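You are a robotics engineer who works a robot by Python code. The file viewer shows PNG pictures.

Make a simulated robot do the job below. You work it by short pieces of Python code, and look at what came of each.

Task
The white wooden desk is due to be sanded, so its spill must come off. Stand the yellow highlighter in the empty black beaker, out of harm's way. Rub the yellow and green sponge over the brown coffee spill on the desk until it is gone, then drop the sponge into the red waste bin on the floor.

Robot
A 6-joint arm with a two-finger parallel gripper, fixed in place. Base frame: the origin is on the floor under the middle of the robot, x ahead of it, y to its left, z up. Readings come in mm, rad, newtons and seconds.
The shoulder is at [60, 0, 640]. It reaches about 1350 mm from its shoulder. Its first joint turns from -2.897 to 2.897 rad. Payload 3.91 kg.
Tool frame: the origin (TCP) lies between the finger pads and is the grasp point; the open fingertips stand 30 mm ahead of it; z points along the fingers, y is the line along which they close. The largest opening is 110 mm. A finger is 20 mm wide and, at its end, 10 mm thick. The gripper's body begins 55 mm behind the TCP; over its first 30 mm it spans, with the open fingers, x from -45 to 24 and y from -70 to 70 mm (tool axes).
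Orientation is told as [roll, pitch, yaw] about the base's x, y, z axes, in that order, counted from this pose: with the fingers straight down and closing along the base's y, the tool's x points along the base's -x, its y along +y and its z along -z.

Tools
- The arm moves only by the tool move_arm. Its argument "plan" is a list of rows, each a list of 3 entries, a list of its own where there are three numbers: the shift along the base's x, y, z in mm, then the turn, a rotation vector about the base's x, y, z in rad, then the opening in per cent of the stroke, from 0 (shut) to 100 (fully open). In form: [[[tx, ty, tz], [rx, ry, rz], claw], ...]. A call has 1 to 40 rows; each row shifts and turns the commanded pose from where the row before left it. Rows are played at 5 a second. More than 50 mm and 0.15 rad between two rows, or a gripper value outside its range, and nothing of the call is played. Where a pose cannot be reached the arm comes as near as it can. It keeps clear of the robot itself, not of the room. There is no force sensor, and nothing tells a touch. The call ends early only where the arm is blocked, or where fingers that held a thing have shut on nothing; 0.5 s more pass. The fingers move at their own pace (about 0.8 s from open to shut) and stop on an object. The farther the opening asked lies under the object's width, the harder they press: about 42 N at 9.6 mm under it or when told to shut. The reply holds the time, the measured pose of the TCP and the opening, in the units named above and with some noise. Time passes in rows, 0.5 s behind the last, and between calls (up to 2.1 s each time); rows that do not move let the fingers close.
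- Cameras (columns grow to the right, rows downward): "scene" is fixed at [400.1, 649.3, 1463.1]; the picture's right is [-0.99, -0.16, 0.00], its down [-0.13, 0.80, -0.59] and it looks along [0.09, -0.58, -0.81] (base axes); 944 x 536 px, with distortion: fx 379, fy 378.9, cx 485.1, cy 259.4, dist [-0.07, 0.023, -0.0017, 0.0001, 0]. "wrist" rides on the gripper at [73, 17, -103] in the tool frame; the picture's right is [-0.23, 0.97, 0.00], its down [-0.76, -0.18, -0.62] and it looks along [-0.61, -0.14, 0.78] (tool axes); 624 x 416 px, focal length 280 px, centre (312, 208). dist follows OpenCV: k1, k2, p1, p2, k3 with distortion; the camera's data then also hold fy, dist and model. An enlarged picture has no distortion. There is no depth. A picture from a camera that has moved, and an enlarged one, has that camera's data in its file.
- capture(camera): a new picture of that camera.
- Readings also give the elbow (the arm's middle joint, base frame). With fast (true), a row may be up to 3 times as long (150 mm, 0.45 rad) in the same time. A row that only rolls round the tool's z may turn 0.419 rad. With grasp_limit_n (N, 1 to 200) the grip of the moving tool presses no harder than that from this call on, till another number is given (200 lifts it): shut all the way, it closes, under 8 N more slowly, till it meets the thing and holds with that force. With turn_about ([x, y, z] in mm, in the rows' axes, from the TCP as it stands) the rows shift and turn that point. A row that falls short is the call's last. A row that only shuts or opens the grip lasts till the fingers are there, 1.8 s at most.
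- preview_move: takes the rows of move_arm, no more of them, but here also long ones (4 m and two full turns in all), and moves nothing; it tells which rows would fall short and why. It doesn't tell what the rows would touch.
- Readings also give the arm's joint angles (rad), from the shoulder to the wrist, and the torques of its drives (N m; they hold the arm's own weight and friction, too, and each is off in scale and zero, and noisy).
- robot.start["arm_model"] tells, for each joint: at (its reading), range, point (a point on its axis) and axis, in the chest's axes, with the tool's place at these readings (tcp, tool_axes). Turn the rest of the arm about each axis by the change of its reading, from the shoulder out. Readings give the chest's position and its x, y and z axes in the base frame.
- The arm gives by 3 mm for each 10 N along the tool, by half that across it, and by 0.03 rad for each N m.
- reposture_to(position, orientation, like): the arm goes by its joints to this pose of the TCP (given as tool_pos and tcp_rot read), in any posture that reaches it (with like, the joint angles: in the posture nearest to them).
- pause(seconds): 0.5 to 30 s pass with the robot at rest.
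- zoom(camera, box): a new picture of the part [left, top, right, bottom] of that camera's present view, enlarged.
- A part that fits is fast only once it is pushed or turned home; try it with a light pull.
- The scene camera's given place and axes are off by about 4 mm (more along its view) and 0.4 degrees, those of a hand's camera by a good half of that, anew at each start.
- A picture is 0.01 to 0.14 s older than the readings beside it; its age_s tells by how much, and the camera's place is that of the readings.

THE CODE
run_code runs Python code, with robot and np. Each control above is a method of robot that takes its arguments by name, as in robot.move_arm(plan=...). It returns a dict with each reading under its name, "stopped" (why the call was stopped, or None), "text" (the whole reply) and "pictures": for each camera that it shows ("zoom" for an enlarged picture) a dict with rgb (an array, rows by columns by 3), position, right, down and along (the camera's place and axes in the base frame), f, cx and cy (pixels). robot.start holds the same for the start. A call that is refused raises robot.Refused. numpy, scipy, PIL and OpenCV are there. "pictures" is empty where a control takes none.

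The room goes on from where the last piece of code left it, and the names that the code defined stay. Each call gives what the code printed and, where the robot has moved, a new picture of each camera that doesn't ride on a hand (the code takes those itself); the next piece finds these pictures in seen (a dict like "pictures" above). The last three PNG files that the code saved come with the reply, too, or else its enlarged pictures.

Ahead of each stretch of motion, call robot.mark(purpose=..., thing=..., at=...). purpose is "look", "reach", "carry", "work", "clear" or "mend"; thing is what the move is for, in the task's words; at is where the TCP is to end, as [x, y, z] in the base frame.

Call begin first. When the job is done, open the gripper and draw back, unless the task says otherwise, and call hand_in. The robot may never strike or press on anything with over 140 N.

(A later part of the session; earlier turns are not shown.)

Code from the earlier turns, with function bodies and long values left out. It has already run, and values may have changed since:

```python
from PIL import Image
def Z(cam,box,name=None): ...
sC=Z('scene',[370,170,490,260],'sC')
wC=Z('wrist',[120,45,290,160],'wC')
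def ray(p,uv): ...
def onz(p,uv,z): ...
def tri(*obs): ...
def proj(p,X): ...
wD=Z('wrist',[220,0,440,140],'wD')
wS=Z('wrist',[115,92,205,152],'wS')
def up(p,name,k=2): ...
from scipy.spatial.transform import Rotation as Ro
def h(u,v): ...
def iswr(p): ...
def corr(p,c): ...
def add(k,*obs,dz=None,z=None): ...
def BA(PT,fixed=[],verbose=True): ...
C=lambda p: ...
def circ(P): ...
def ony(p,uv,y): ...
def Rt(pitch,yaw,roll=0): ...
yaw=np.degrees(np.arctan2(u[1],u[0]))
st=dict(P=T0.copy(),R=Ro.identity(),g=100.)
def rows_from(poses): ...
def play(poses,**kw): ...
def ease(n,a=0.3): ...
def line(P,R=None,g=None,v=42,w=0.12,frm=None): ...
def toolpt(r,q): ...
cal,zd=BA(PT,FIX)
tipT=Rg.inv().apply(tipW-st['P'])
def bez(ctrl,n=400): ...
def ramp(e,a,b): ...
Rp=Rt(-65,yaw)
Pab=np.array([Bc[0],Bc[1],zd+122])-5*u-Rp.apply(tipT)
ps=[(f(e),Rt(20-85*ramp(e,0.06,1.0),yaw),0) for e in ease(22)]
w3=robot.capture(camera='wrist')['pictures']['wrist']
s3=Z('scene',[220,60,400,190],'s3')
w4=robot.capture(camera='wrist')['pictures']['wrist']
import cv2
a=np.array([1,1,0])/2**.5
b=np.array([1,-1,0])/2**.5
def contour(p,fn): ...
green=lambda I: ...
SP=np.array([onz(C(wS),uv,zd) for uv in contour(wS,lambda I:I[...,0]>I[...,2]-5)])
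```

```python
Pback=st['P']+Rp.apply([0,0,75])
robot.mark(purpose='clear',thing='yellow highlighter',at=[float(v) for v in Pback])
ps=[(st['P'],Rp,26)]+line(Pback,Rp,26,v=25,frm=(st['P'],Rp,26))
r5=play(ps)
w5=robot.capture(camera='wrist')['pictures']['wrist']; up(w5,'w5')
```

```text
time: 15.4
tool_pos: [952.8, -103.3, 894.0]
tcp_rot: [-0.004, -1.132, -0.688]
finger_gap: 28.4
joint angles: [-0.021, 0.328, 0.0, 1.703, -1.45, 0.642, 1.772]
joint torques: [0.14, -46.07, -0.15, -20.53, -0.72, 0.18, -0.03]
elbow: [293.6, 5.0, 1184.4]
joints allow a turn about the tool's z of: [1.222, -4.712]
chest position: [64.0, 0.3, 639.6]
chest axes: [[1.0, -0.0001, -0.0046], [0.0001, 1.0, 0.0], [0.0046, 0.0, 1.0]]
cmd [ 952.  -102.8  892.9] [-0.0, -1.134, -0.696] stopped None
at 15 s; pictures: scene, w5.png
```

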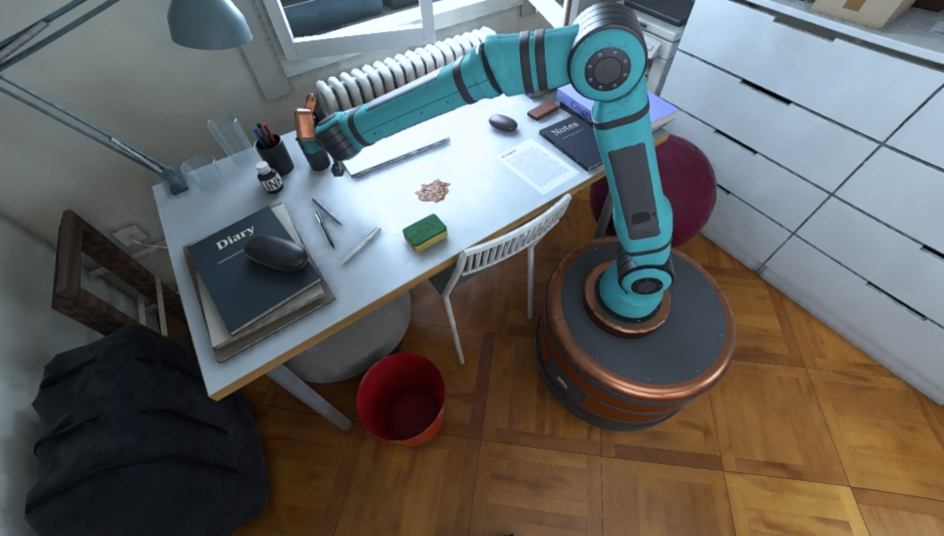

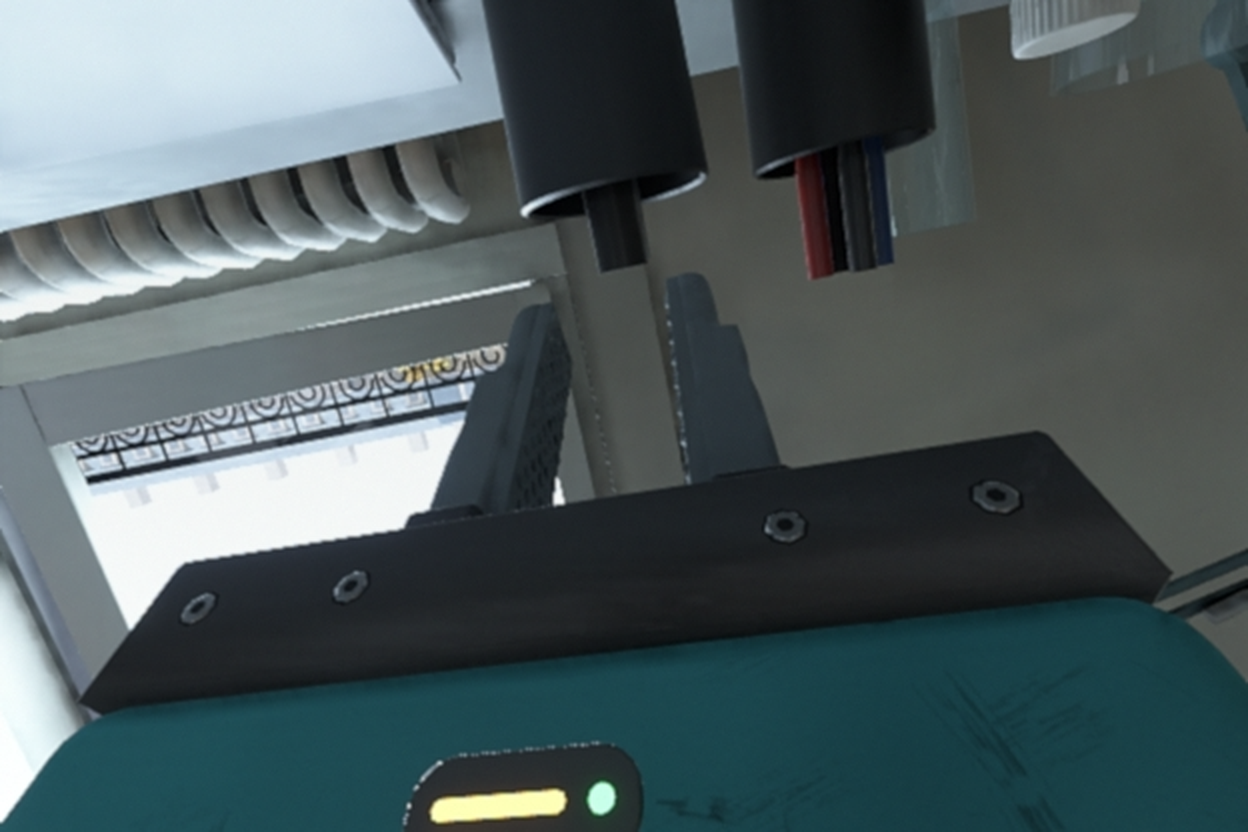

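```python
Rs=Rt(0,44.8); Ps=np.array([636.3,71.0,zd+30+11])
f,Ln=bez([st['P'],Ps+[60,-33,135],Ps+[0,0,125],Ps+[0,0,90],Ps])
def Rof(k): return Rt(-65*(1-k),yaw)*Ro.from_euler('z',(44.8-yaw)*k,degrees=True)
n=24; E=ease(n); K=np.r_[ease(19,0.2),np.ones(n-19)]
ps=[(f(e),Rof(k),26+54*min(1,k*1.3)) for e,k in zip(E,K)]
for p,r,g in ps: print(p,r.as_euler('xyz',degrees=True),round(g),'cam',p+r.apply([-73,17,103]),'hous',p+r.apply([95,0,110]))
rows=rows_from(ps); print(max(np.linalg.norm(r[0]) for r in rows),max(np.linalg.norm(r[1]) for r in rows))
print(robot.preview_move(plan=rows)['text'])
```

```text
[ 949.7 -101.5  893.1] [ -2.2 -64.2 -37.4] 27 cam [864.1  -9.6 872. ] hous [ 906.6  -63.2 1026.5]
[943.  -97.8 893.7] [ -7.6 -61.6 -31.3] 29 cam [854.   -8.2 877. ] hous [ 907.2  -59.1 1029.1]
[932.1 -91.9 894.6] [-13.6 -57.4 -23.9] 33 cam [838.6  -5.9 884.8] hous [ 907.   -52.4 1032.2]
[917.7 -83.9 895.8] [-18.3 -52.3 -17.2] 37 cam [819.5  -2.8 894.6] hous [ 904.5  -43.6 1034.8]
[900.4 -74.4 897.2] [-21.5 -46.9 -11.6] 42 cam [798.1   1.2 905.1] hous [ 898.9  -33.  1036.5]
[880.9 -63.7 898.6] [-23.3 -41.4  -6.9] 46 cam [775.6   5.8 916.2] hous [ 890.4  -21.  1037.2]
[860.3 -52.3 900. ] [-24.2 -36.1  -2.6] 50 cam [752.8  10.3 927.4] hous [ 880.    -8.1 1037.1]
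[839.4 -40.8 901.3] [-24.3 -30.8   1.4] 55 cam [730.7  14.3 938.5] hous [ 868.4    5.2 1036.1]
[818.5 -29.3 902.3] [-23.7 -25.8   5.4] 59 cam [709.8  17.7 949.3] hous [ 855.9   18.7 1034.3]
[797.6 -17.8 903.1] [-22.6 -21.    9.3] 63 cam [690.   20.6 959.6] hous [ 842.3   32.4 1032. ]
[776.6  -6.2 903.5] [-20.9 -16.6  13.4] 68 cam [671.3  22.9 969.1] hous [ 827.6   46.3 1029.1]
[755.7   5.3 903.5] [-18.8 -12.5  17.6] 72 cam [653.8  24.7 977.5] hous [ 811.8   60.3 1025.7]
[734.8  16.8 902.8] [-16.2  -8.9  22. ] 76 cam [637.4  26.1 984.4] hous [ 795.    74.3 1021.9]
[713.9  28.3 901. ] [-13.2  -5.9  26.6] 80 cam [622.2  27.2 989.4] hous [ 777.3   88.3 1017.3]
[693.2  39.7 897.7] [-9.9 -3.4 31.5] 80 cam [608.   28.1 991.8] hous [ 758.7  102.  1011.5]
[673.   50.8 891.5] [-6.3 -1.6 36.4] 80 cam [595.3  28.7 989.9] hous [ 739.8  115.2 1003.3]
[654.9  60.8 879.7] [-3.1 -0.5 40.8] 80 cam [584.2  29.6 981. ] hous [722.3 126.6 990.3]
[643.   67.3 860.7] [-0.8 -0.1 43.7] 80 cam [577.4  30.  963.3] hous [710.5 134.  970.8]
[638.2  69.9 839.2] [ 0.   0.  44.8] 80 cam [574.4  30.6 942.2] hous [705.6 136.9 949.2]
[636.7  70.8 819.4] [ 0.   0.  44.8] 80 cam [573.   31.4 922.4] hous [704.2 137.7 929.4]
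[636.4  71.  803. ] [ 0.   0.  44.8] 80 cam [572.6  31.6 906. ] hous [703.8 137.9 913. ]
[636.3  71.  790.6] [ 0.   0.  44.8] 80 cam [572.5  31.6 893.6] hous [703.7 137.9 900.6]
[636.3  71.  783. ] [ 0.   0.  44.8] 80 cam [572.5  31.6 886. ] hous [703.7 137.9 893. ]
[636.3  71.  780.4] [ 0.   0.  44.8] 80 cam [572.5  31.6 883.4] hous [703.7 137.9 890.4]
23.898692018138618 0.11474027121088201
every row is in reach
at 16 s; pictures: scene
```

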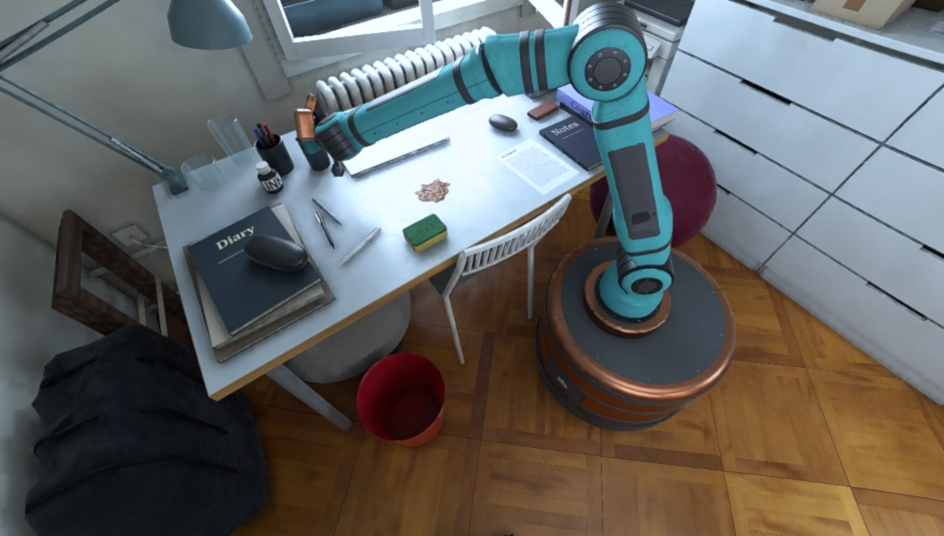

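```python
robot.mark(purpose='reach',thing='yellow and green sponge',at=[float(v) for v in Ps])
r6=play(ps+[(Ps,Rs,80),(Ps,Rs,0)],grasp_limit_n=35)
w6=robot.capture(camera='wrist')['pictures']['wrist']; up(w6,'w6')
s6=Z('scene',[370,170,490,260],'s6')
s6b=Z('scene',[250,110,360,185],'s6b')
```

```text
time: 23.7
tool_pos: [634.7, 72.6, 782.0]
tcp_rot: [0.002, 0.004, 0.781]
finger_gap: 22.6
joint angles: [-0.126, 0.063, 0.0, 2.042, -0.002, 1.037, -0.654]
joint torques: [-0.36, -25.36, -0.02, -17.35, -0.01, 0.07, -0.14]
elbow: [140.8, 9.6, 1227.7]
joints allow a turn about the tool's z of: [3.665, -2.269]
chest position: [62.4, -0.5, 639.7]
chest axes: [[1.0, 0.0, -0.0029], [0.0, 1.0, -0.0003], [0.0029, 0.0003, 1.0]]
cmd [636.3  71.  780.4] [0.0, 0.0, 0.782] stopped None
s6 (536, 944, 3) 2235.0 799.9 531.5 [ 400.1  649.3 1463.1]
s6b (536, 944, 3) 2575.0 1725.6 1045.7 [ 400.1  649.3 1463.1]
at 24 s; pictures: scene, w6.png, s6.png, s6b.png
```

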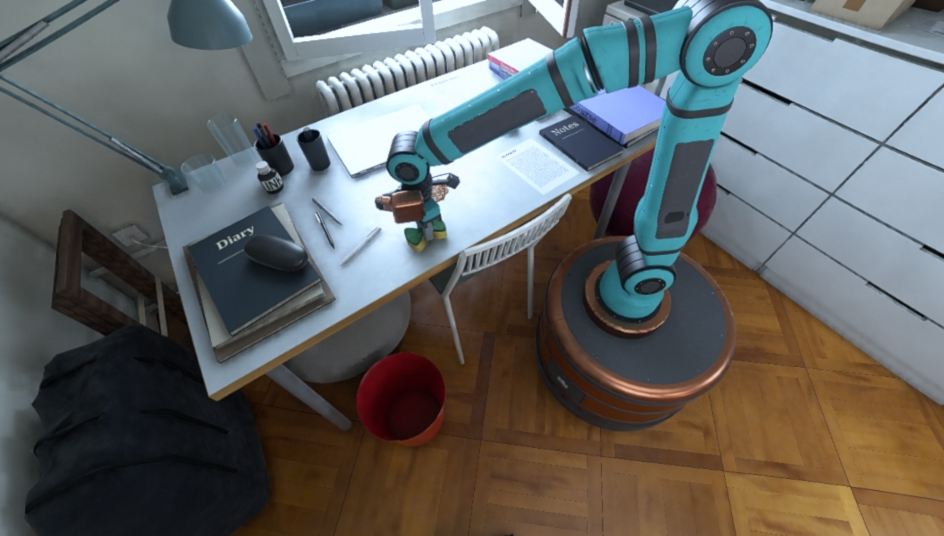

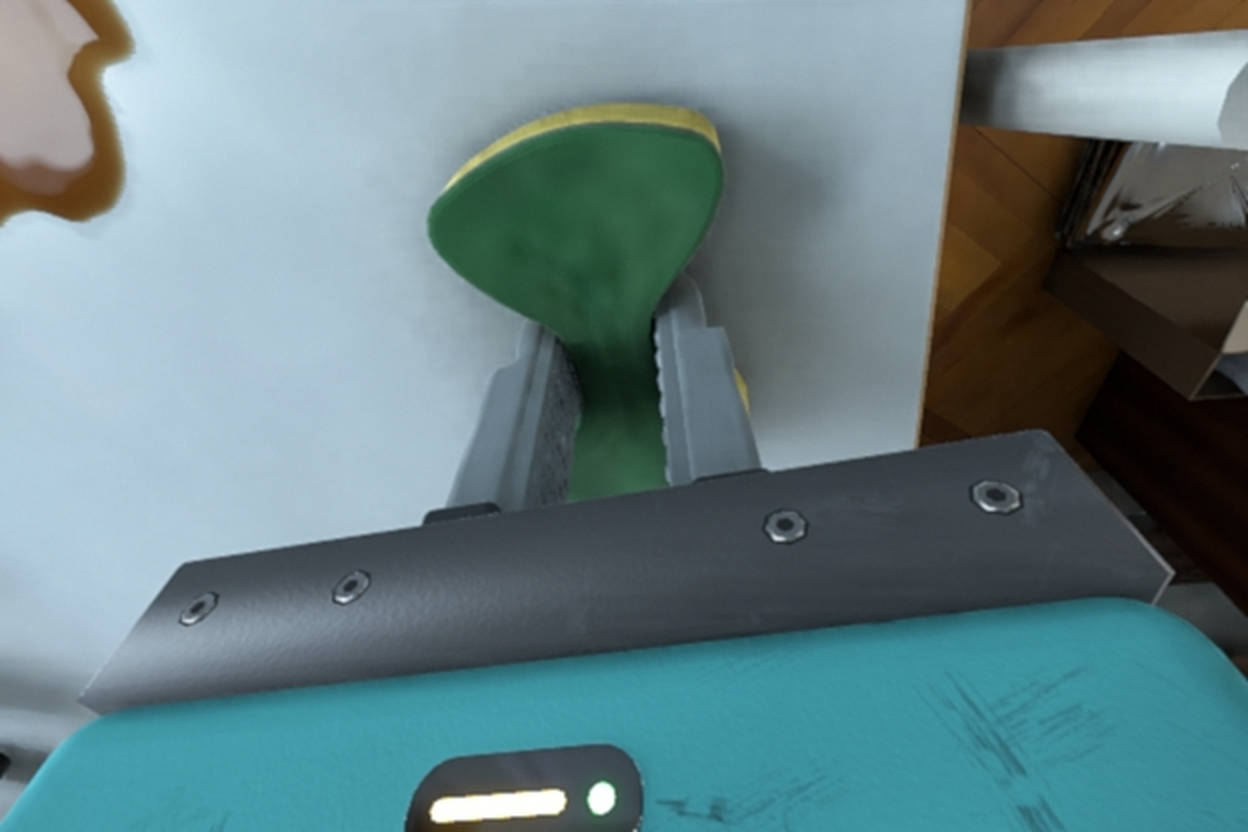

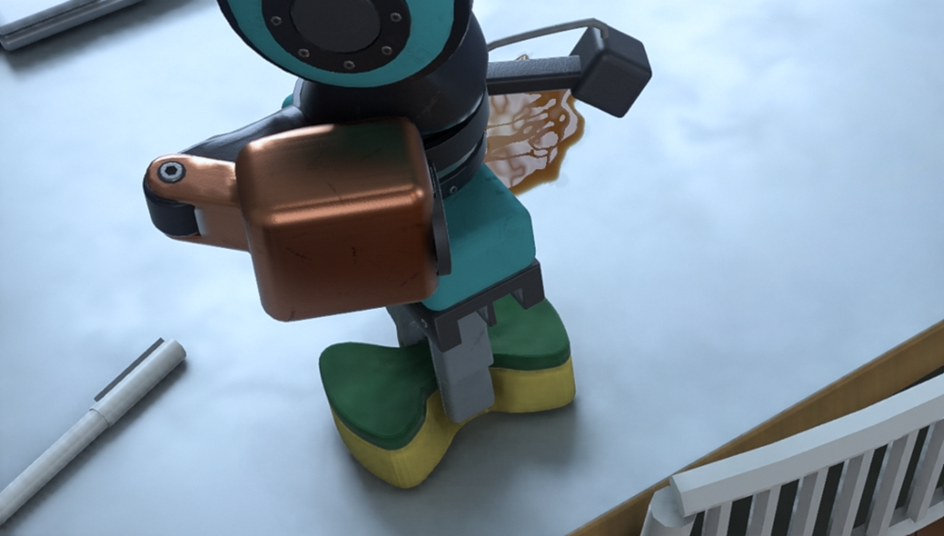

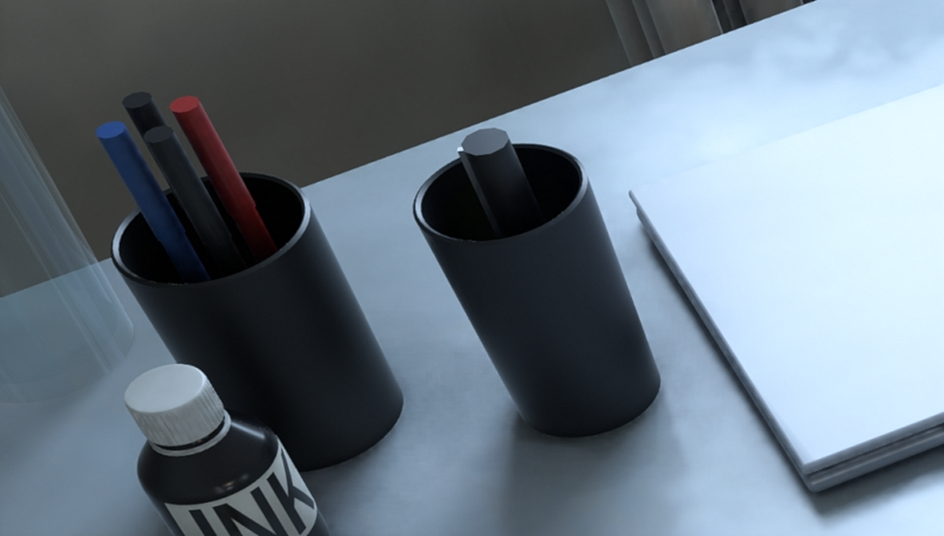

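```python
AB=lambda A,B,z:a*A+b*B+np.array([0,0,z])
zw=Ps[2]-4.5
Pw0=AB(414,448,zw)
robot.mark(purpose='carry',thing='yellow and green sponge',at=[float(v) for v in Pw0])
f,Ln=bez([Ps,Ps+[0,0,25],Pw0+[0,0,32],Pw0])
r7=play([(f(e),Rs,0) for e in ease(8)])
w7=robot.capture(camera='wrist')['pictures']['wrist']; up(w7,'w7')
s7=Z('scene',[380,160,500,250],'s7')
```

```text
time: 26.5
tool_pos: [609.1, -24.3, 779.4]
tcp_rot: [0.002, -0.004, 0.784]
finger_gap: 25.0
joint angles: [0.047, 0.014, 0.0, 2.103, 0.005, 1.021, -0.834]
joint torques: [0.49, -21.53, -0.26, -15.9, 0.01, 0.17, -0.13]
elbow: [114.2, -1.7, 1234.4]
joints allow a turn about the tool's z of: [3.84, -2.094]
chest position: [62.2, -0.7, 639.7]
chest axes: [[1.0, 0.0, -0.0026], [0.0, 1.0, 0.0], [0.0026, 0.0, 1.0]]
cmd [609.5 -24.  775.9] [0.0, 0.0, 0.782] stopped None
s7 (536, 944, 3) 2237.1 740.8 591.4 [ 400.1  649.3 1463.1]
at 26 s; pictures: scene, w7.png, s7.png
```

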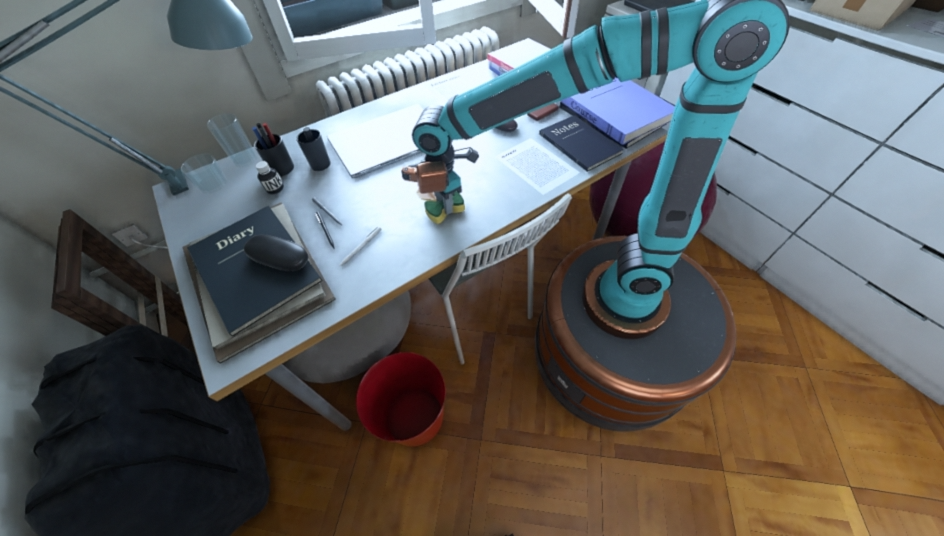

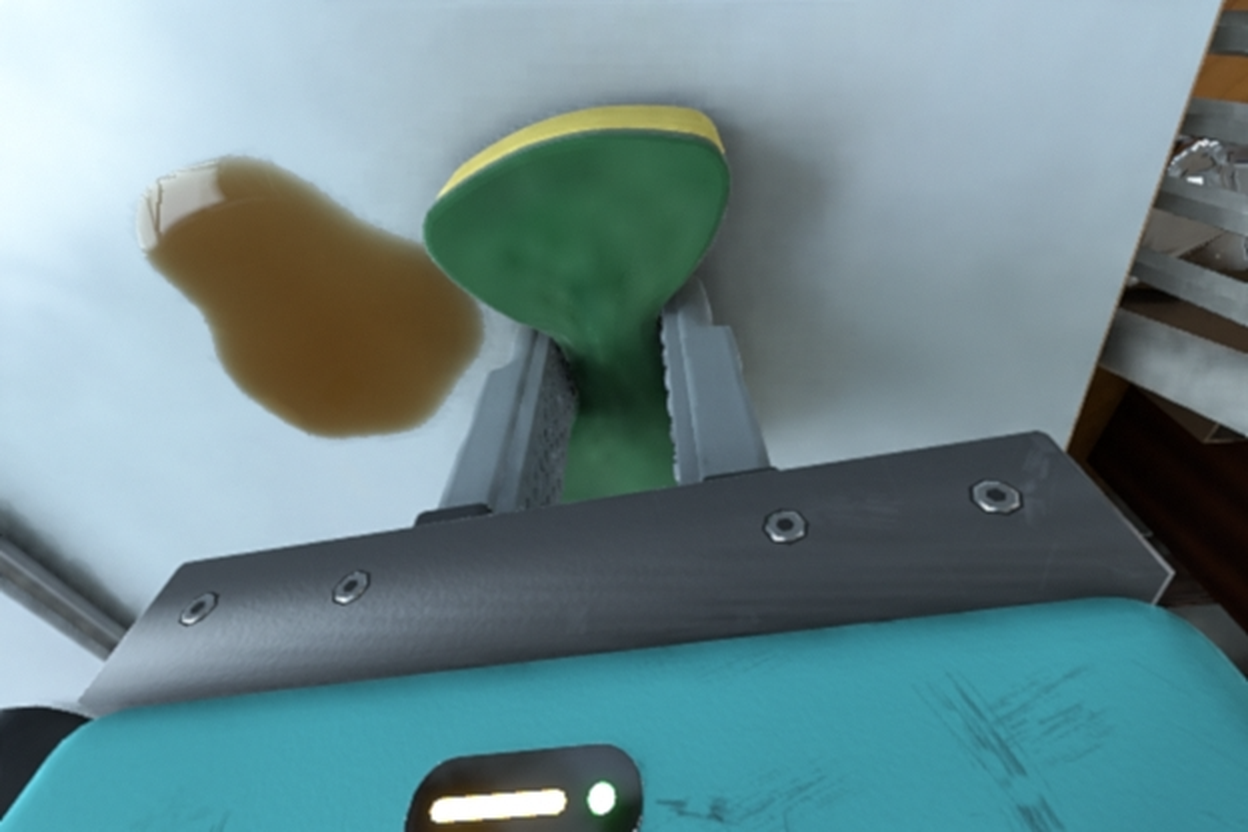

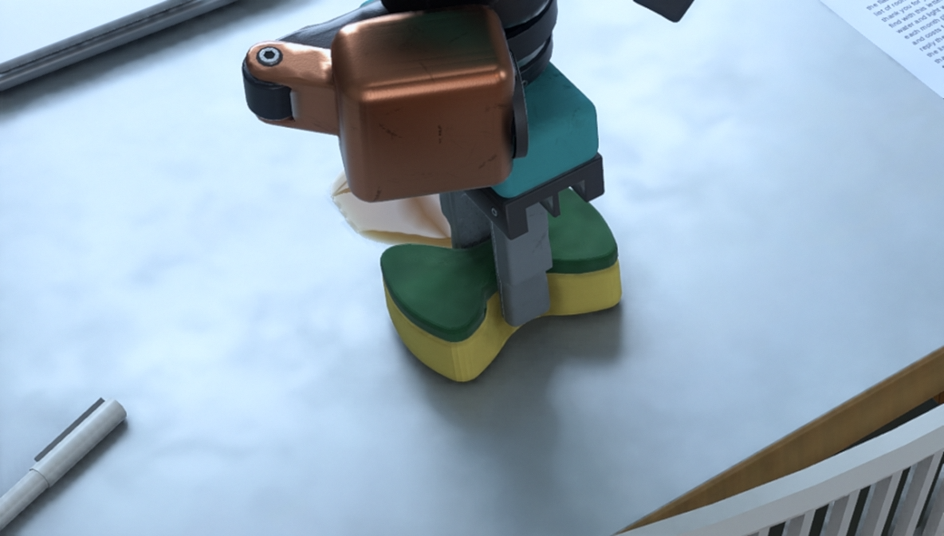

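```python
def poly(pts,step=20,sm=10):
    from scipy.ndimage import gaussian_filter1d
    pts=np.array(pts,float); s_=np.r_[0,np.cumsum(np.linalg.norm(np.diff(pts,axis=0),axis=1))]
    t=np.arange(-40,s_[-1]+40,1.); X=np.stack([np.interp(t,s_,pts[:,k]) for k in range(3)],1); X=gaussian_filter1d(X,sm,axis=0,mode='nearest')
    s2=np.r_[0,np.cumsum(np.linalg.norm(np.diff(X,axis=0),axis=1))]; n=int(np.ceil(s2[-1]/step))+2
    return [np.array([np.interp(e*s2[-1],s2,X[:,k]) for k in range(3)]) for e in ease(n,2/n)]
way=[st['P'],AB(414,598,zw),AB(378,598,zw),AB(378,448,zw)]
robot.mark(purpose='work',thing='brown coffee spill',at=[float(v) for v in way[-1]])
r8=play([(p,Rs,0) for p in poly(way)])
w8=robot.capture(camera='wrist')['pictures']['wrist']; up(w8,'w8')
s8=Z('scene',[380,160,500,250],'s8')
```

```text
time: 30.8
tool_pos: [585.6, -50.9, 778.5]
tcp_rot: [-0.002, 0.001, 0.784]
finger_gap: 19.6
joint angles: [0.094, -0.021, 0.0, 2.143, -0.002, 1.016, -0.878]
joint torques: [-2.59, -19.05, 0.06, -12.97, 0.83, 1.01, -0.03]
elbow: [97.1, -3.6, 1234.8]
joints allow a turn about the tool's z of: [3.84, -2.094]
chest position: [62.2, -0.9, 639.7]
chest axes: [[1.0, 0.0, -0.0026], [0.0, 1.0, 0.0004], [0.0026, -0.0004, 1.0]]
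cmd [584.1 -49.5 775.9] [0.0, 0.0, 0.782] stopped None
s8 (536, 944, 3) 2237.1 740.8 591.4 [ 400.1  649.3 1463.1]
at 31 s; pictures: scene, w8.png, s8.png
```

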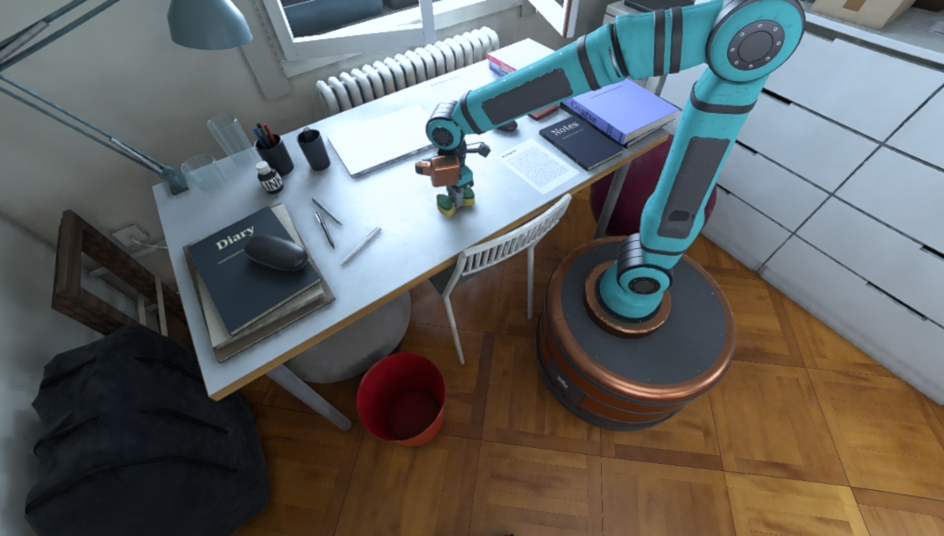

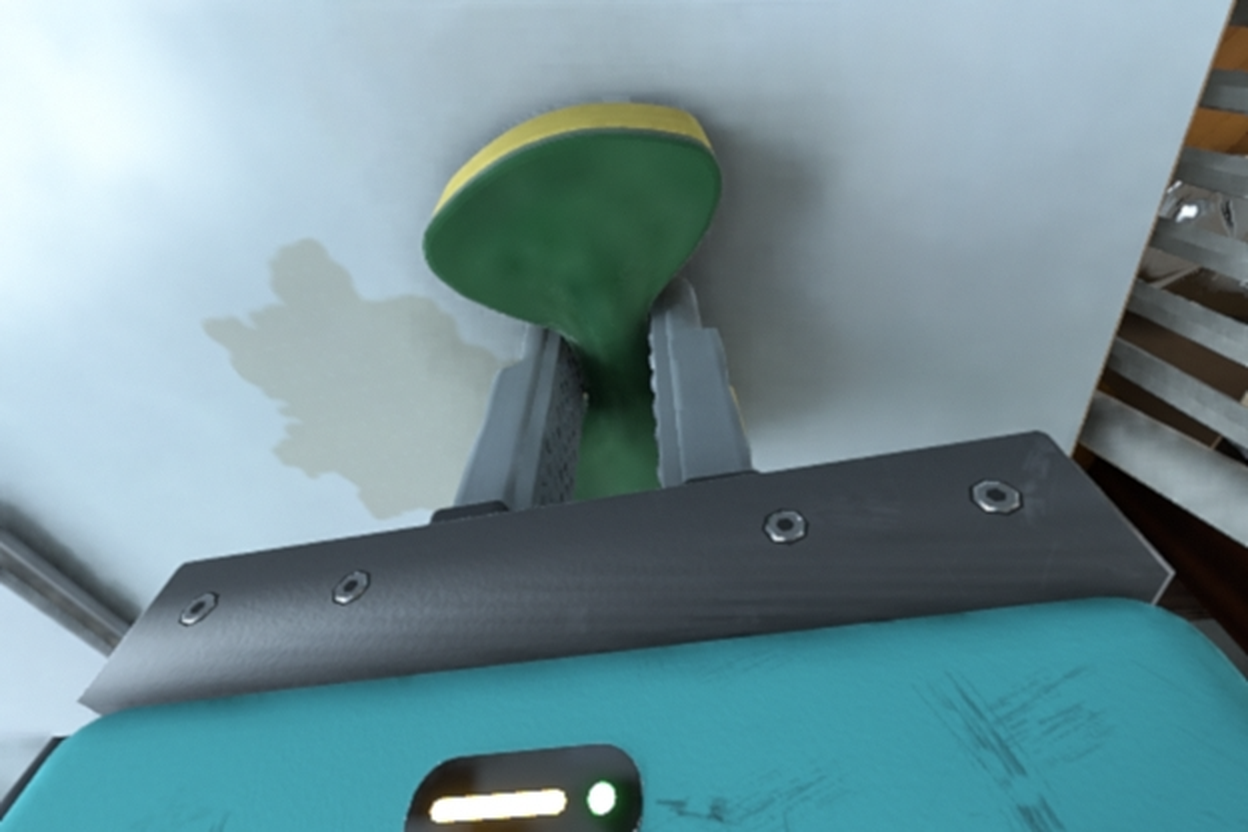

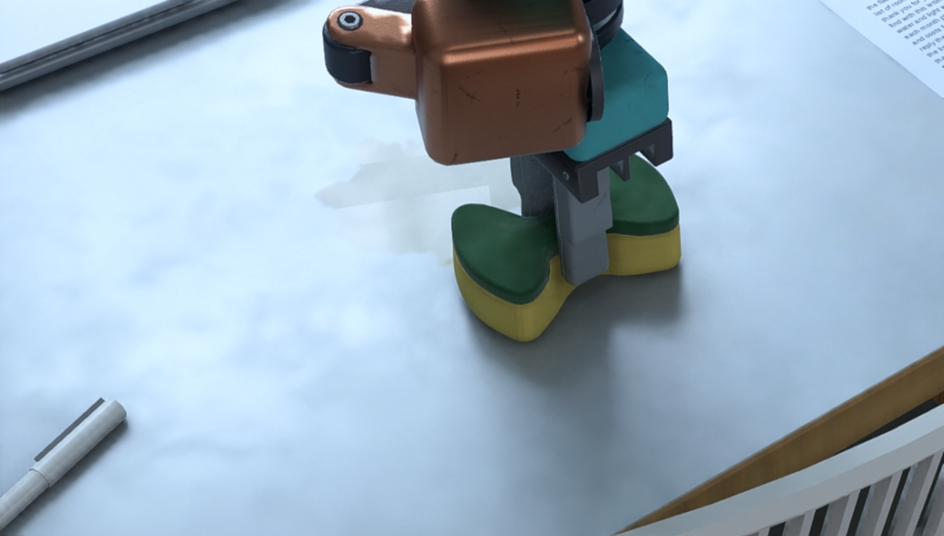

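```python
def rect(p,A=(290,510),B=(380,680),k=3):
    aa,bb=np.meshgrid(np.arange(A[1],A[0],-1/k),np.arange(B[1],B[0],-1/k))
    X=aa[...,None]*a+bb[...,None]*b+[0,0,zd]; uv=proj(C(p),X).astype(np.float32)
    return cv2.remap(p['rgb'],uv[...,0],uv[...,1],cv2.INTER_LINEAR)
def tint(I):
    F=cv2.GaussianBlur(I.astype(np.float32),(0,0),2)+1; t=np.log(F[...,0]/F[...,2]); m=np.median(t[I.sum(2)>300])
    return np.repeat(np.clip(128+(t-m)*900,0,255).astype(np.uint8)[...,None],3,2)
def grid(I):
    I=I.copy()
    for A in range(300,510,50): cv2.line(I,((510-A)*3,0),((510-A)*3,14),(255,0,0),1); cv2.putText(I,str(A),((510-A)*3-15,28),0,0.5,(255,0,0))
    for B in range(400,680,50): cv2.line(I,(0,(680-B)*3),(14,(680-B)*3),(255,0,0),1); cv2.putText(I,str(B),(16,(680-B)*3+5),0,0.5,(255,0,0))
    return I
def show(p,name): I=rect(p); Image.fromarray(np.hstack([grid(I),grid(tint(I))])).save(name+'.png')
show(w8,'rw8'); show(s8,'rs8')
```

```text
at 31 s; pictures: rw8.png, rs8.png
```

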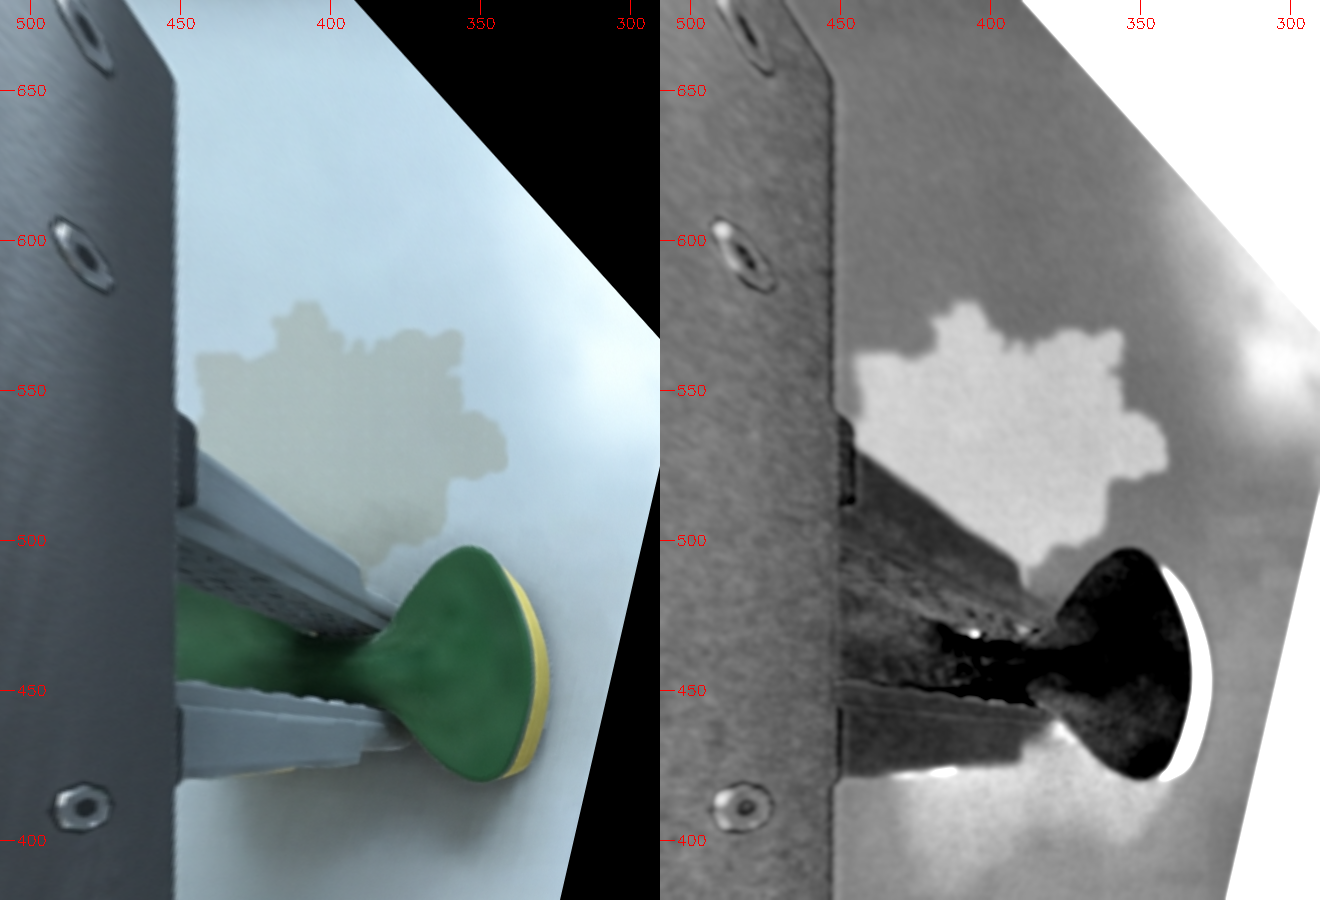

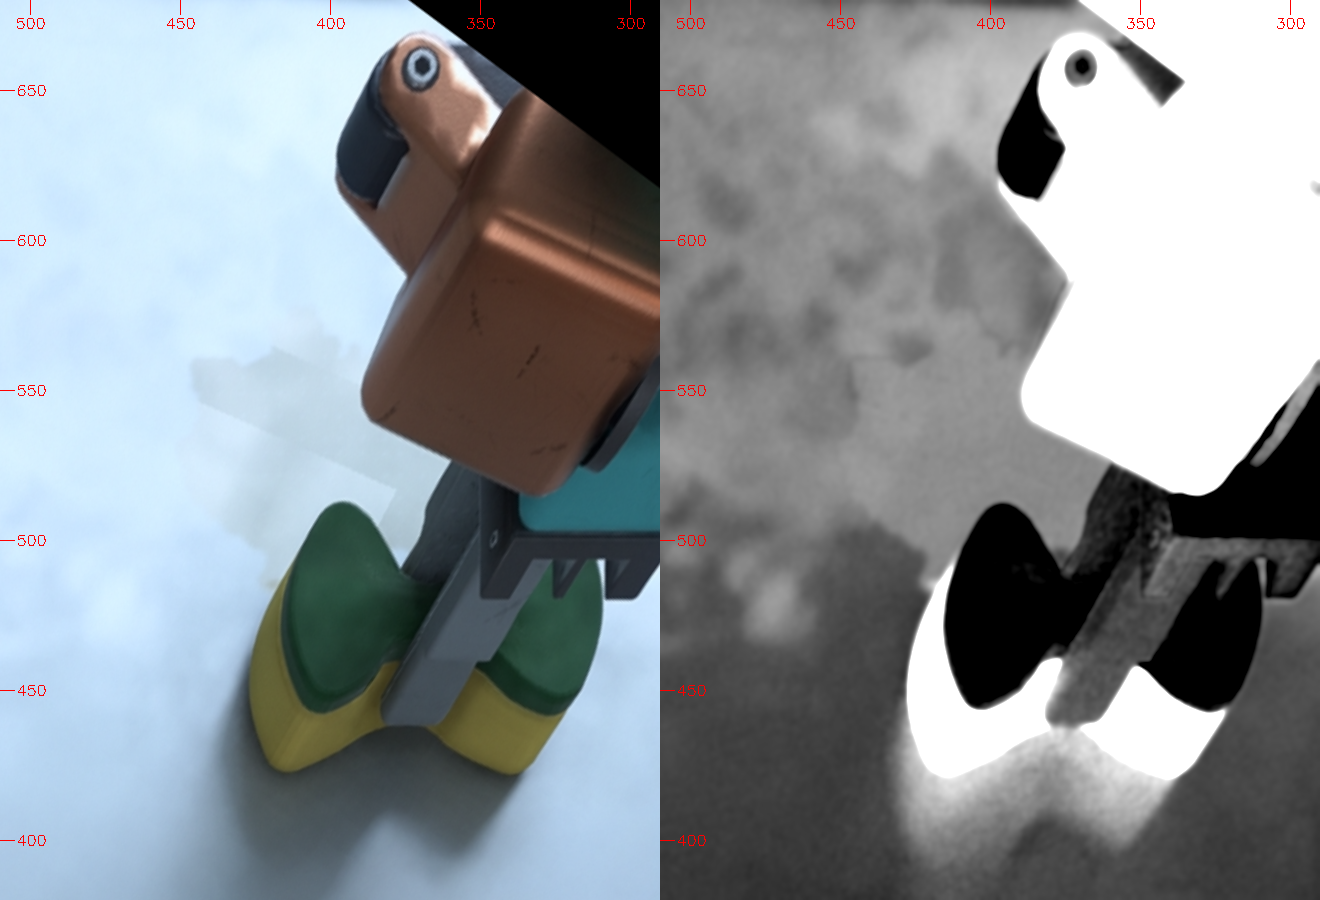

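```python
zw2=zw-0.7
way=[st['P'],AB(418,465,zw2),AB(418,595,zw2),AB(372,595,zw2),AB(372,465,zw2),AB(418,465,zw2),AB(418,595,zw2),AB(372,595,zw2),AB(372,475,zw2),AB(395,445,zw2)]
robot.mark(purpose='work',thing='brown coffee spill',at=[float(v) for v in way[-1]])
pp=poly(way,step=23); print(len(pp))
r9=play([(p,Rs,0) for p in pp])
w9=robot.capture(camera='wrist')['pictures']['wrist']; up(w9,'w9')
s9=Z('scene',[380,160,500,250])
show(w9,'rw9'); show(s9,'rs9')
```

```text
32
time: 37.6
tool_pos: [594.8, -37.0, 778.7]
tcp_rot: [-0.008, 0.004, 0.783]
finger_gap: 19.6
joint angles: [0.065, -0.007, 0.0, 2.128, -0.009, 1.014, -0.843]
joint torques: [-3.37, -19.35, -0.21, -14.13, 1.15, 0.54, -0.12]
elbow: [104.7, -3.9, 1233.3]
joints allow a turn about the tool's z of: [3.84, -2.094]
chest position: [62.0, -1.0, 639.7]
chest axes: [[1.0, -0.0001, -0.0024], [0.0001, 1.0, 0.0004], [0.0024, -0.0004, 1.0]]
cmd [594.  -35.4 775.2] [0.0, 0.0, 0.782] stopped None
None (536, 944, 3) 2237.1 740.8 591.4 [ 400.1  649.3 1463.1]
at 38 s; pictures: scene, w9.png, rw9.png, rs9.png
```

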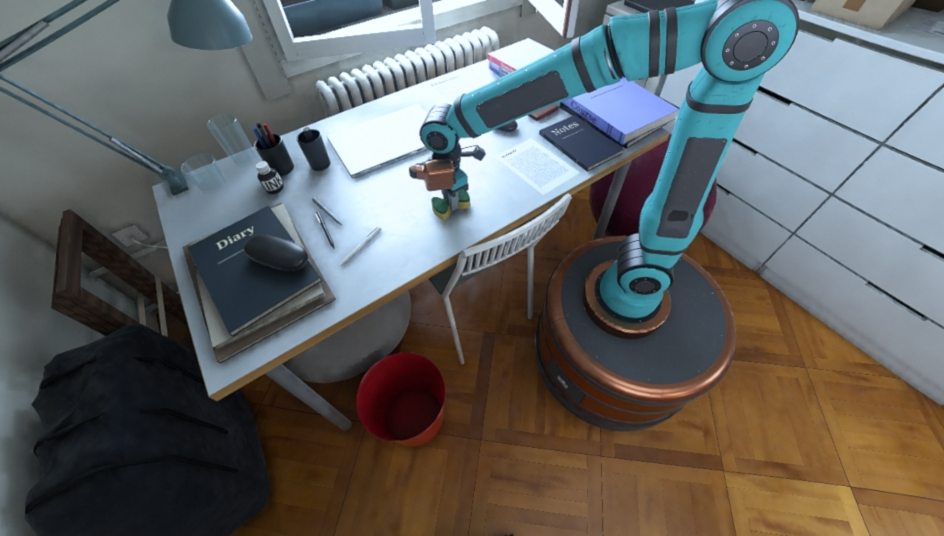

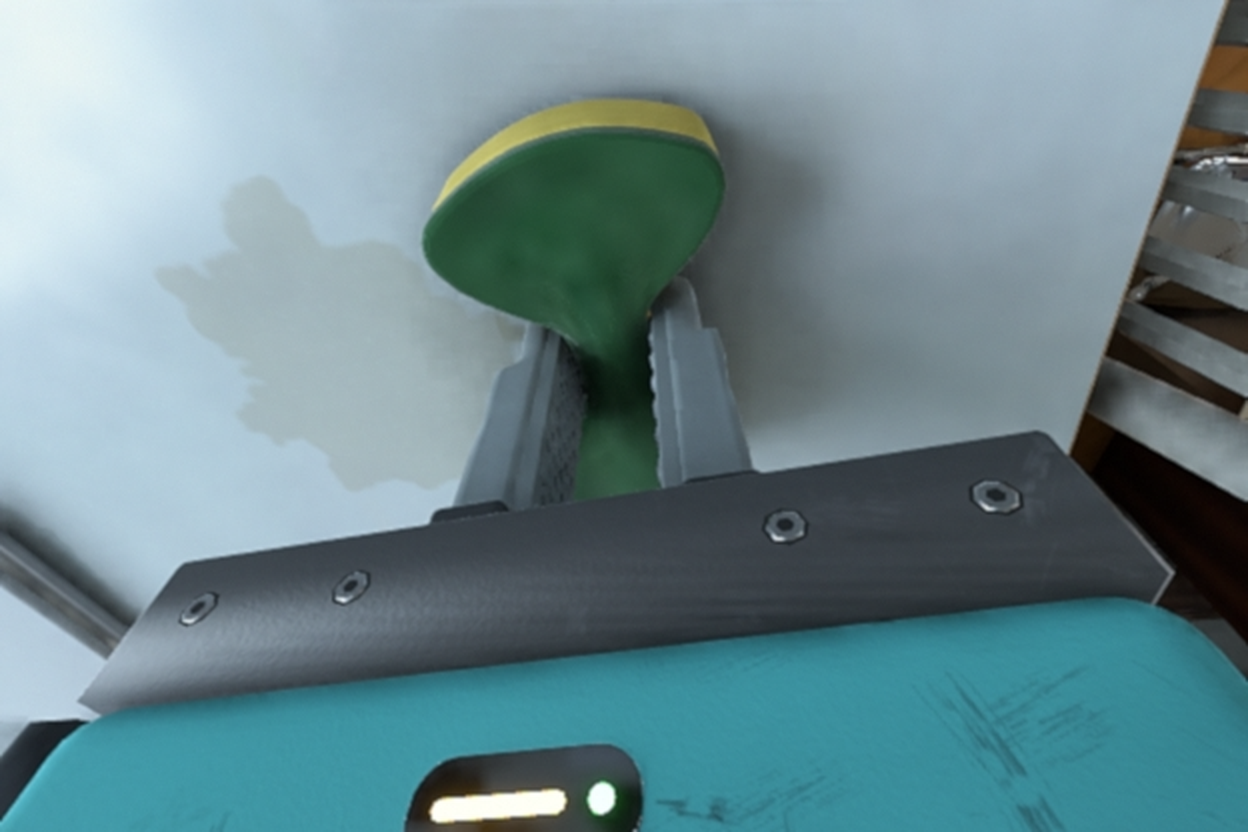

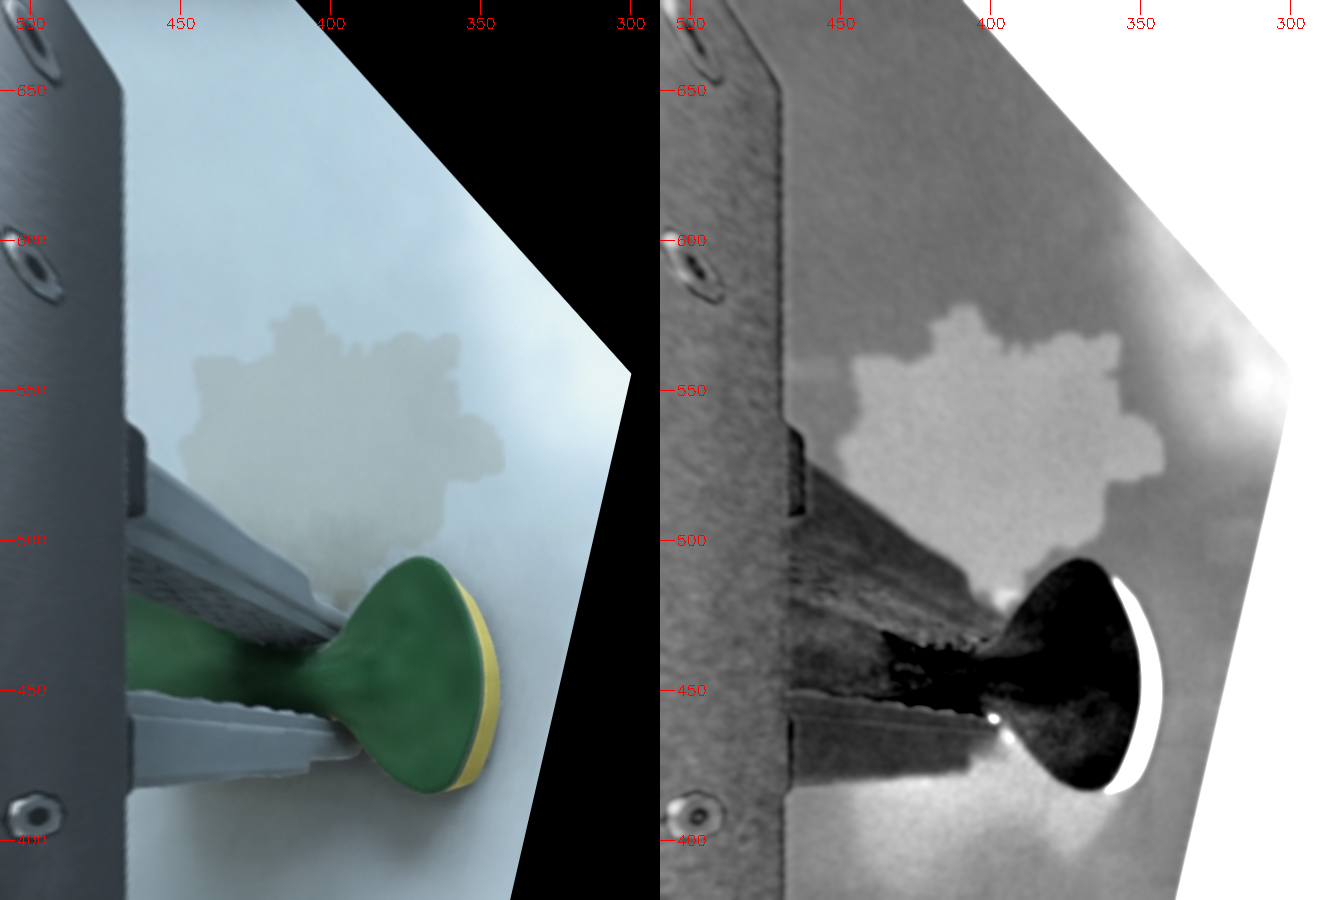

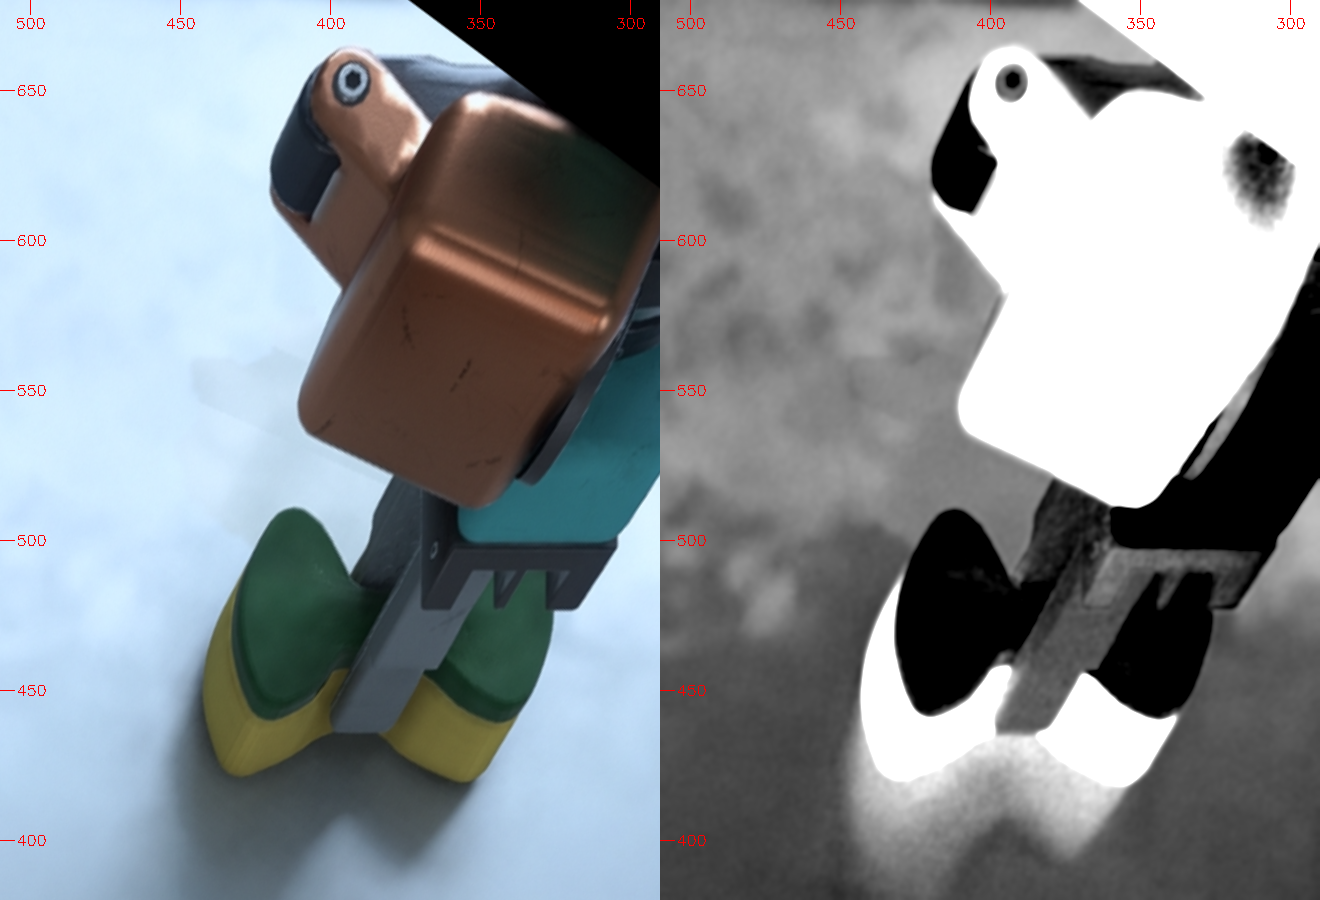

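```python
def contrast(p):
    I=rect(p).astype(float)
    def m(A,B): i=(680-B)*3;j=(510-A)*3;q=I[i-9:i+9,j-9:j+9].mean((0,1));return np.log(q[0]/q[2])
    return [round(m(*x)-m(*y),3) for x,y in[((432,552),(432,572)),((408,568),(408,590)),((372,560),(372,580)),((370,508),(352,508))]]
print(contrast(w8),contrast(w9))
print(robot.pause(seconds=4)['time'])
w10=robot.capture(camera='wrist')['pictures']['wrist']; print(contrast(w10)); show(w10,'rw10')
```

```text
[np.float64(0.102), np.float64(0.103), np.float64(0.094), np.float64(0.099)] [np.float64(0.064), np.float64(0.061), np.float64(0.065), np.float64(0.063)]
41.6
[np.float64(0.045), np.float64(0.039), np.float64(0.043), np.float64(0.047)]
at 42 s; pictures: scene, rw10.png
```

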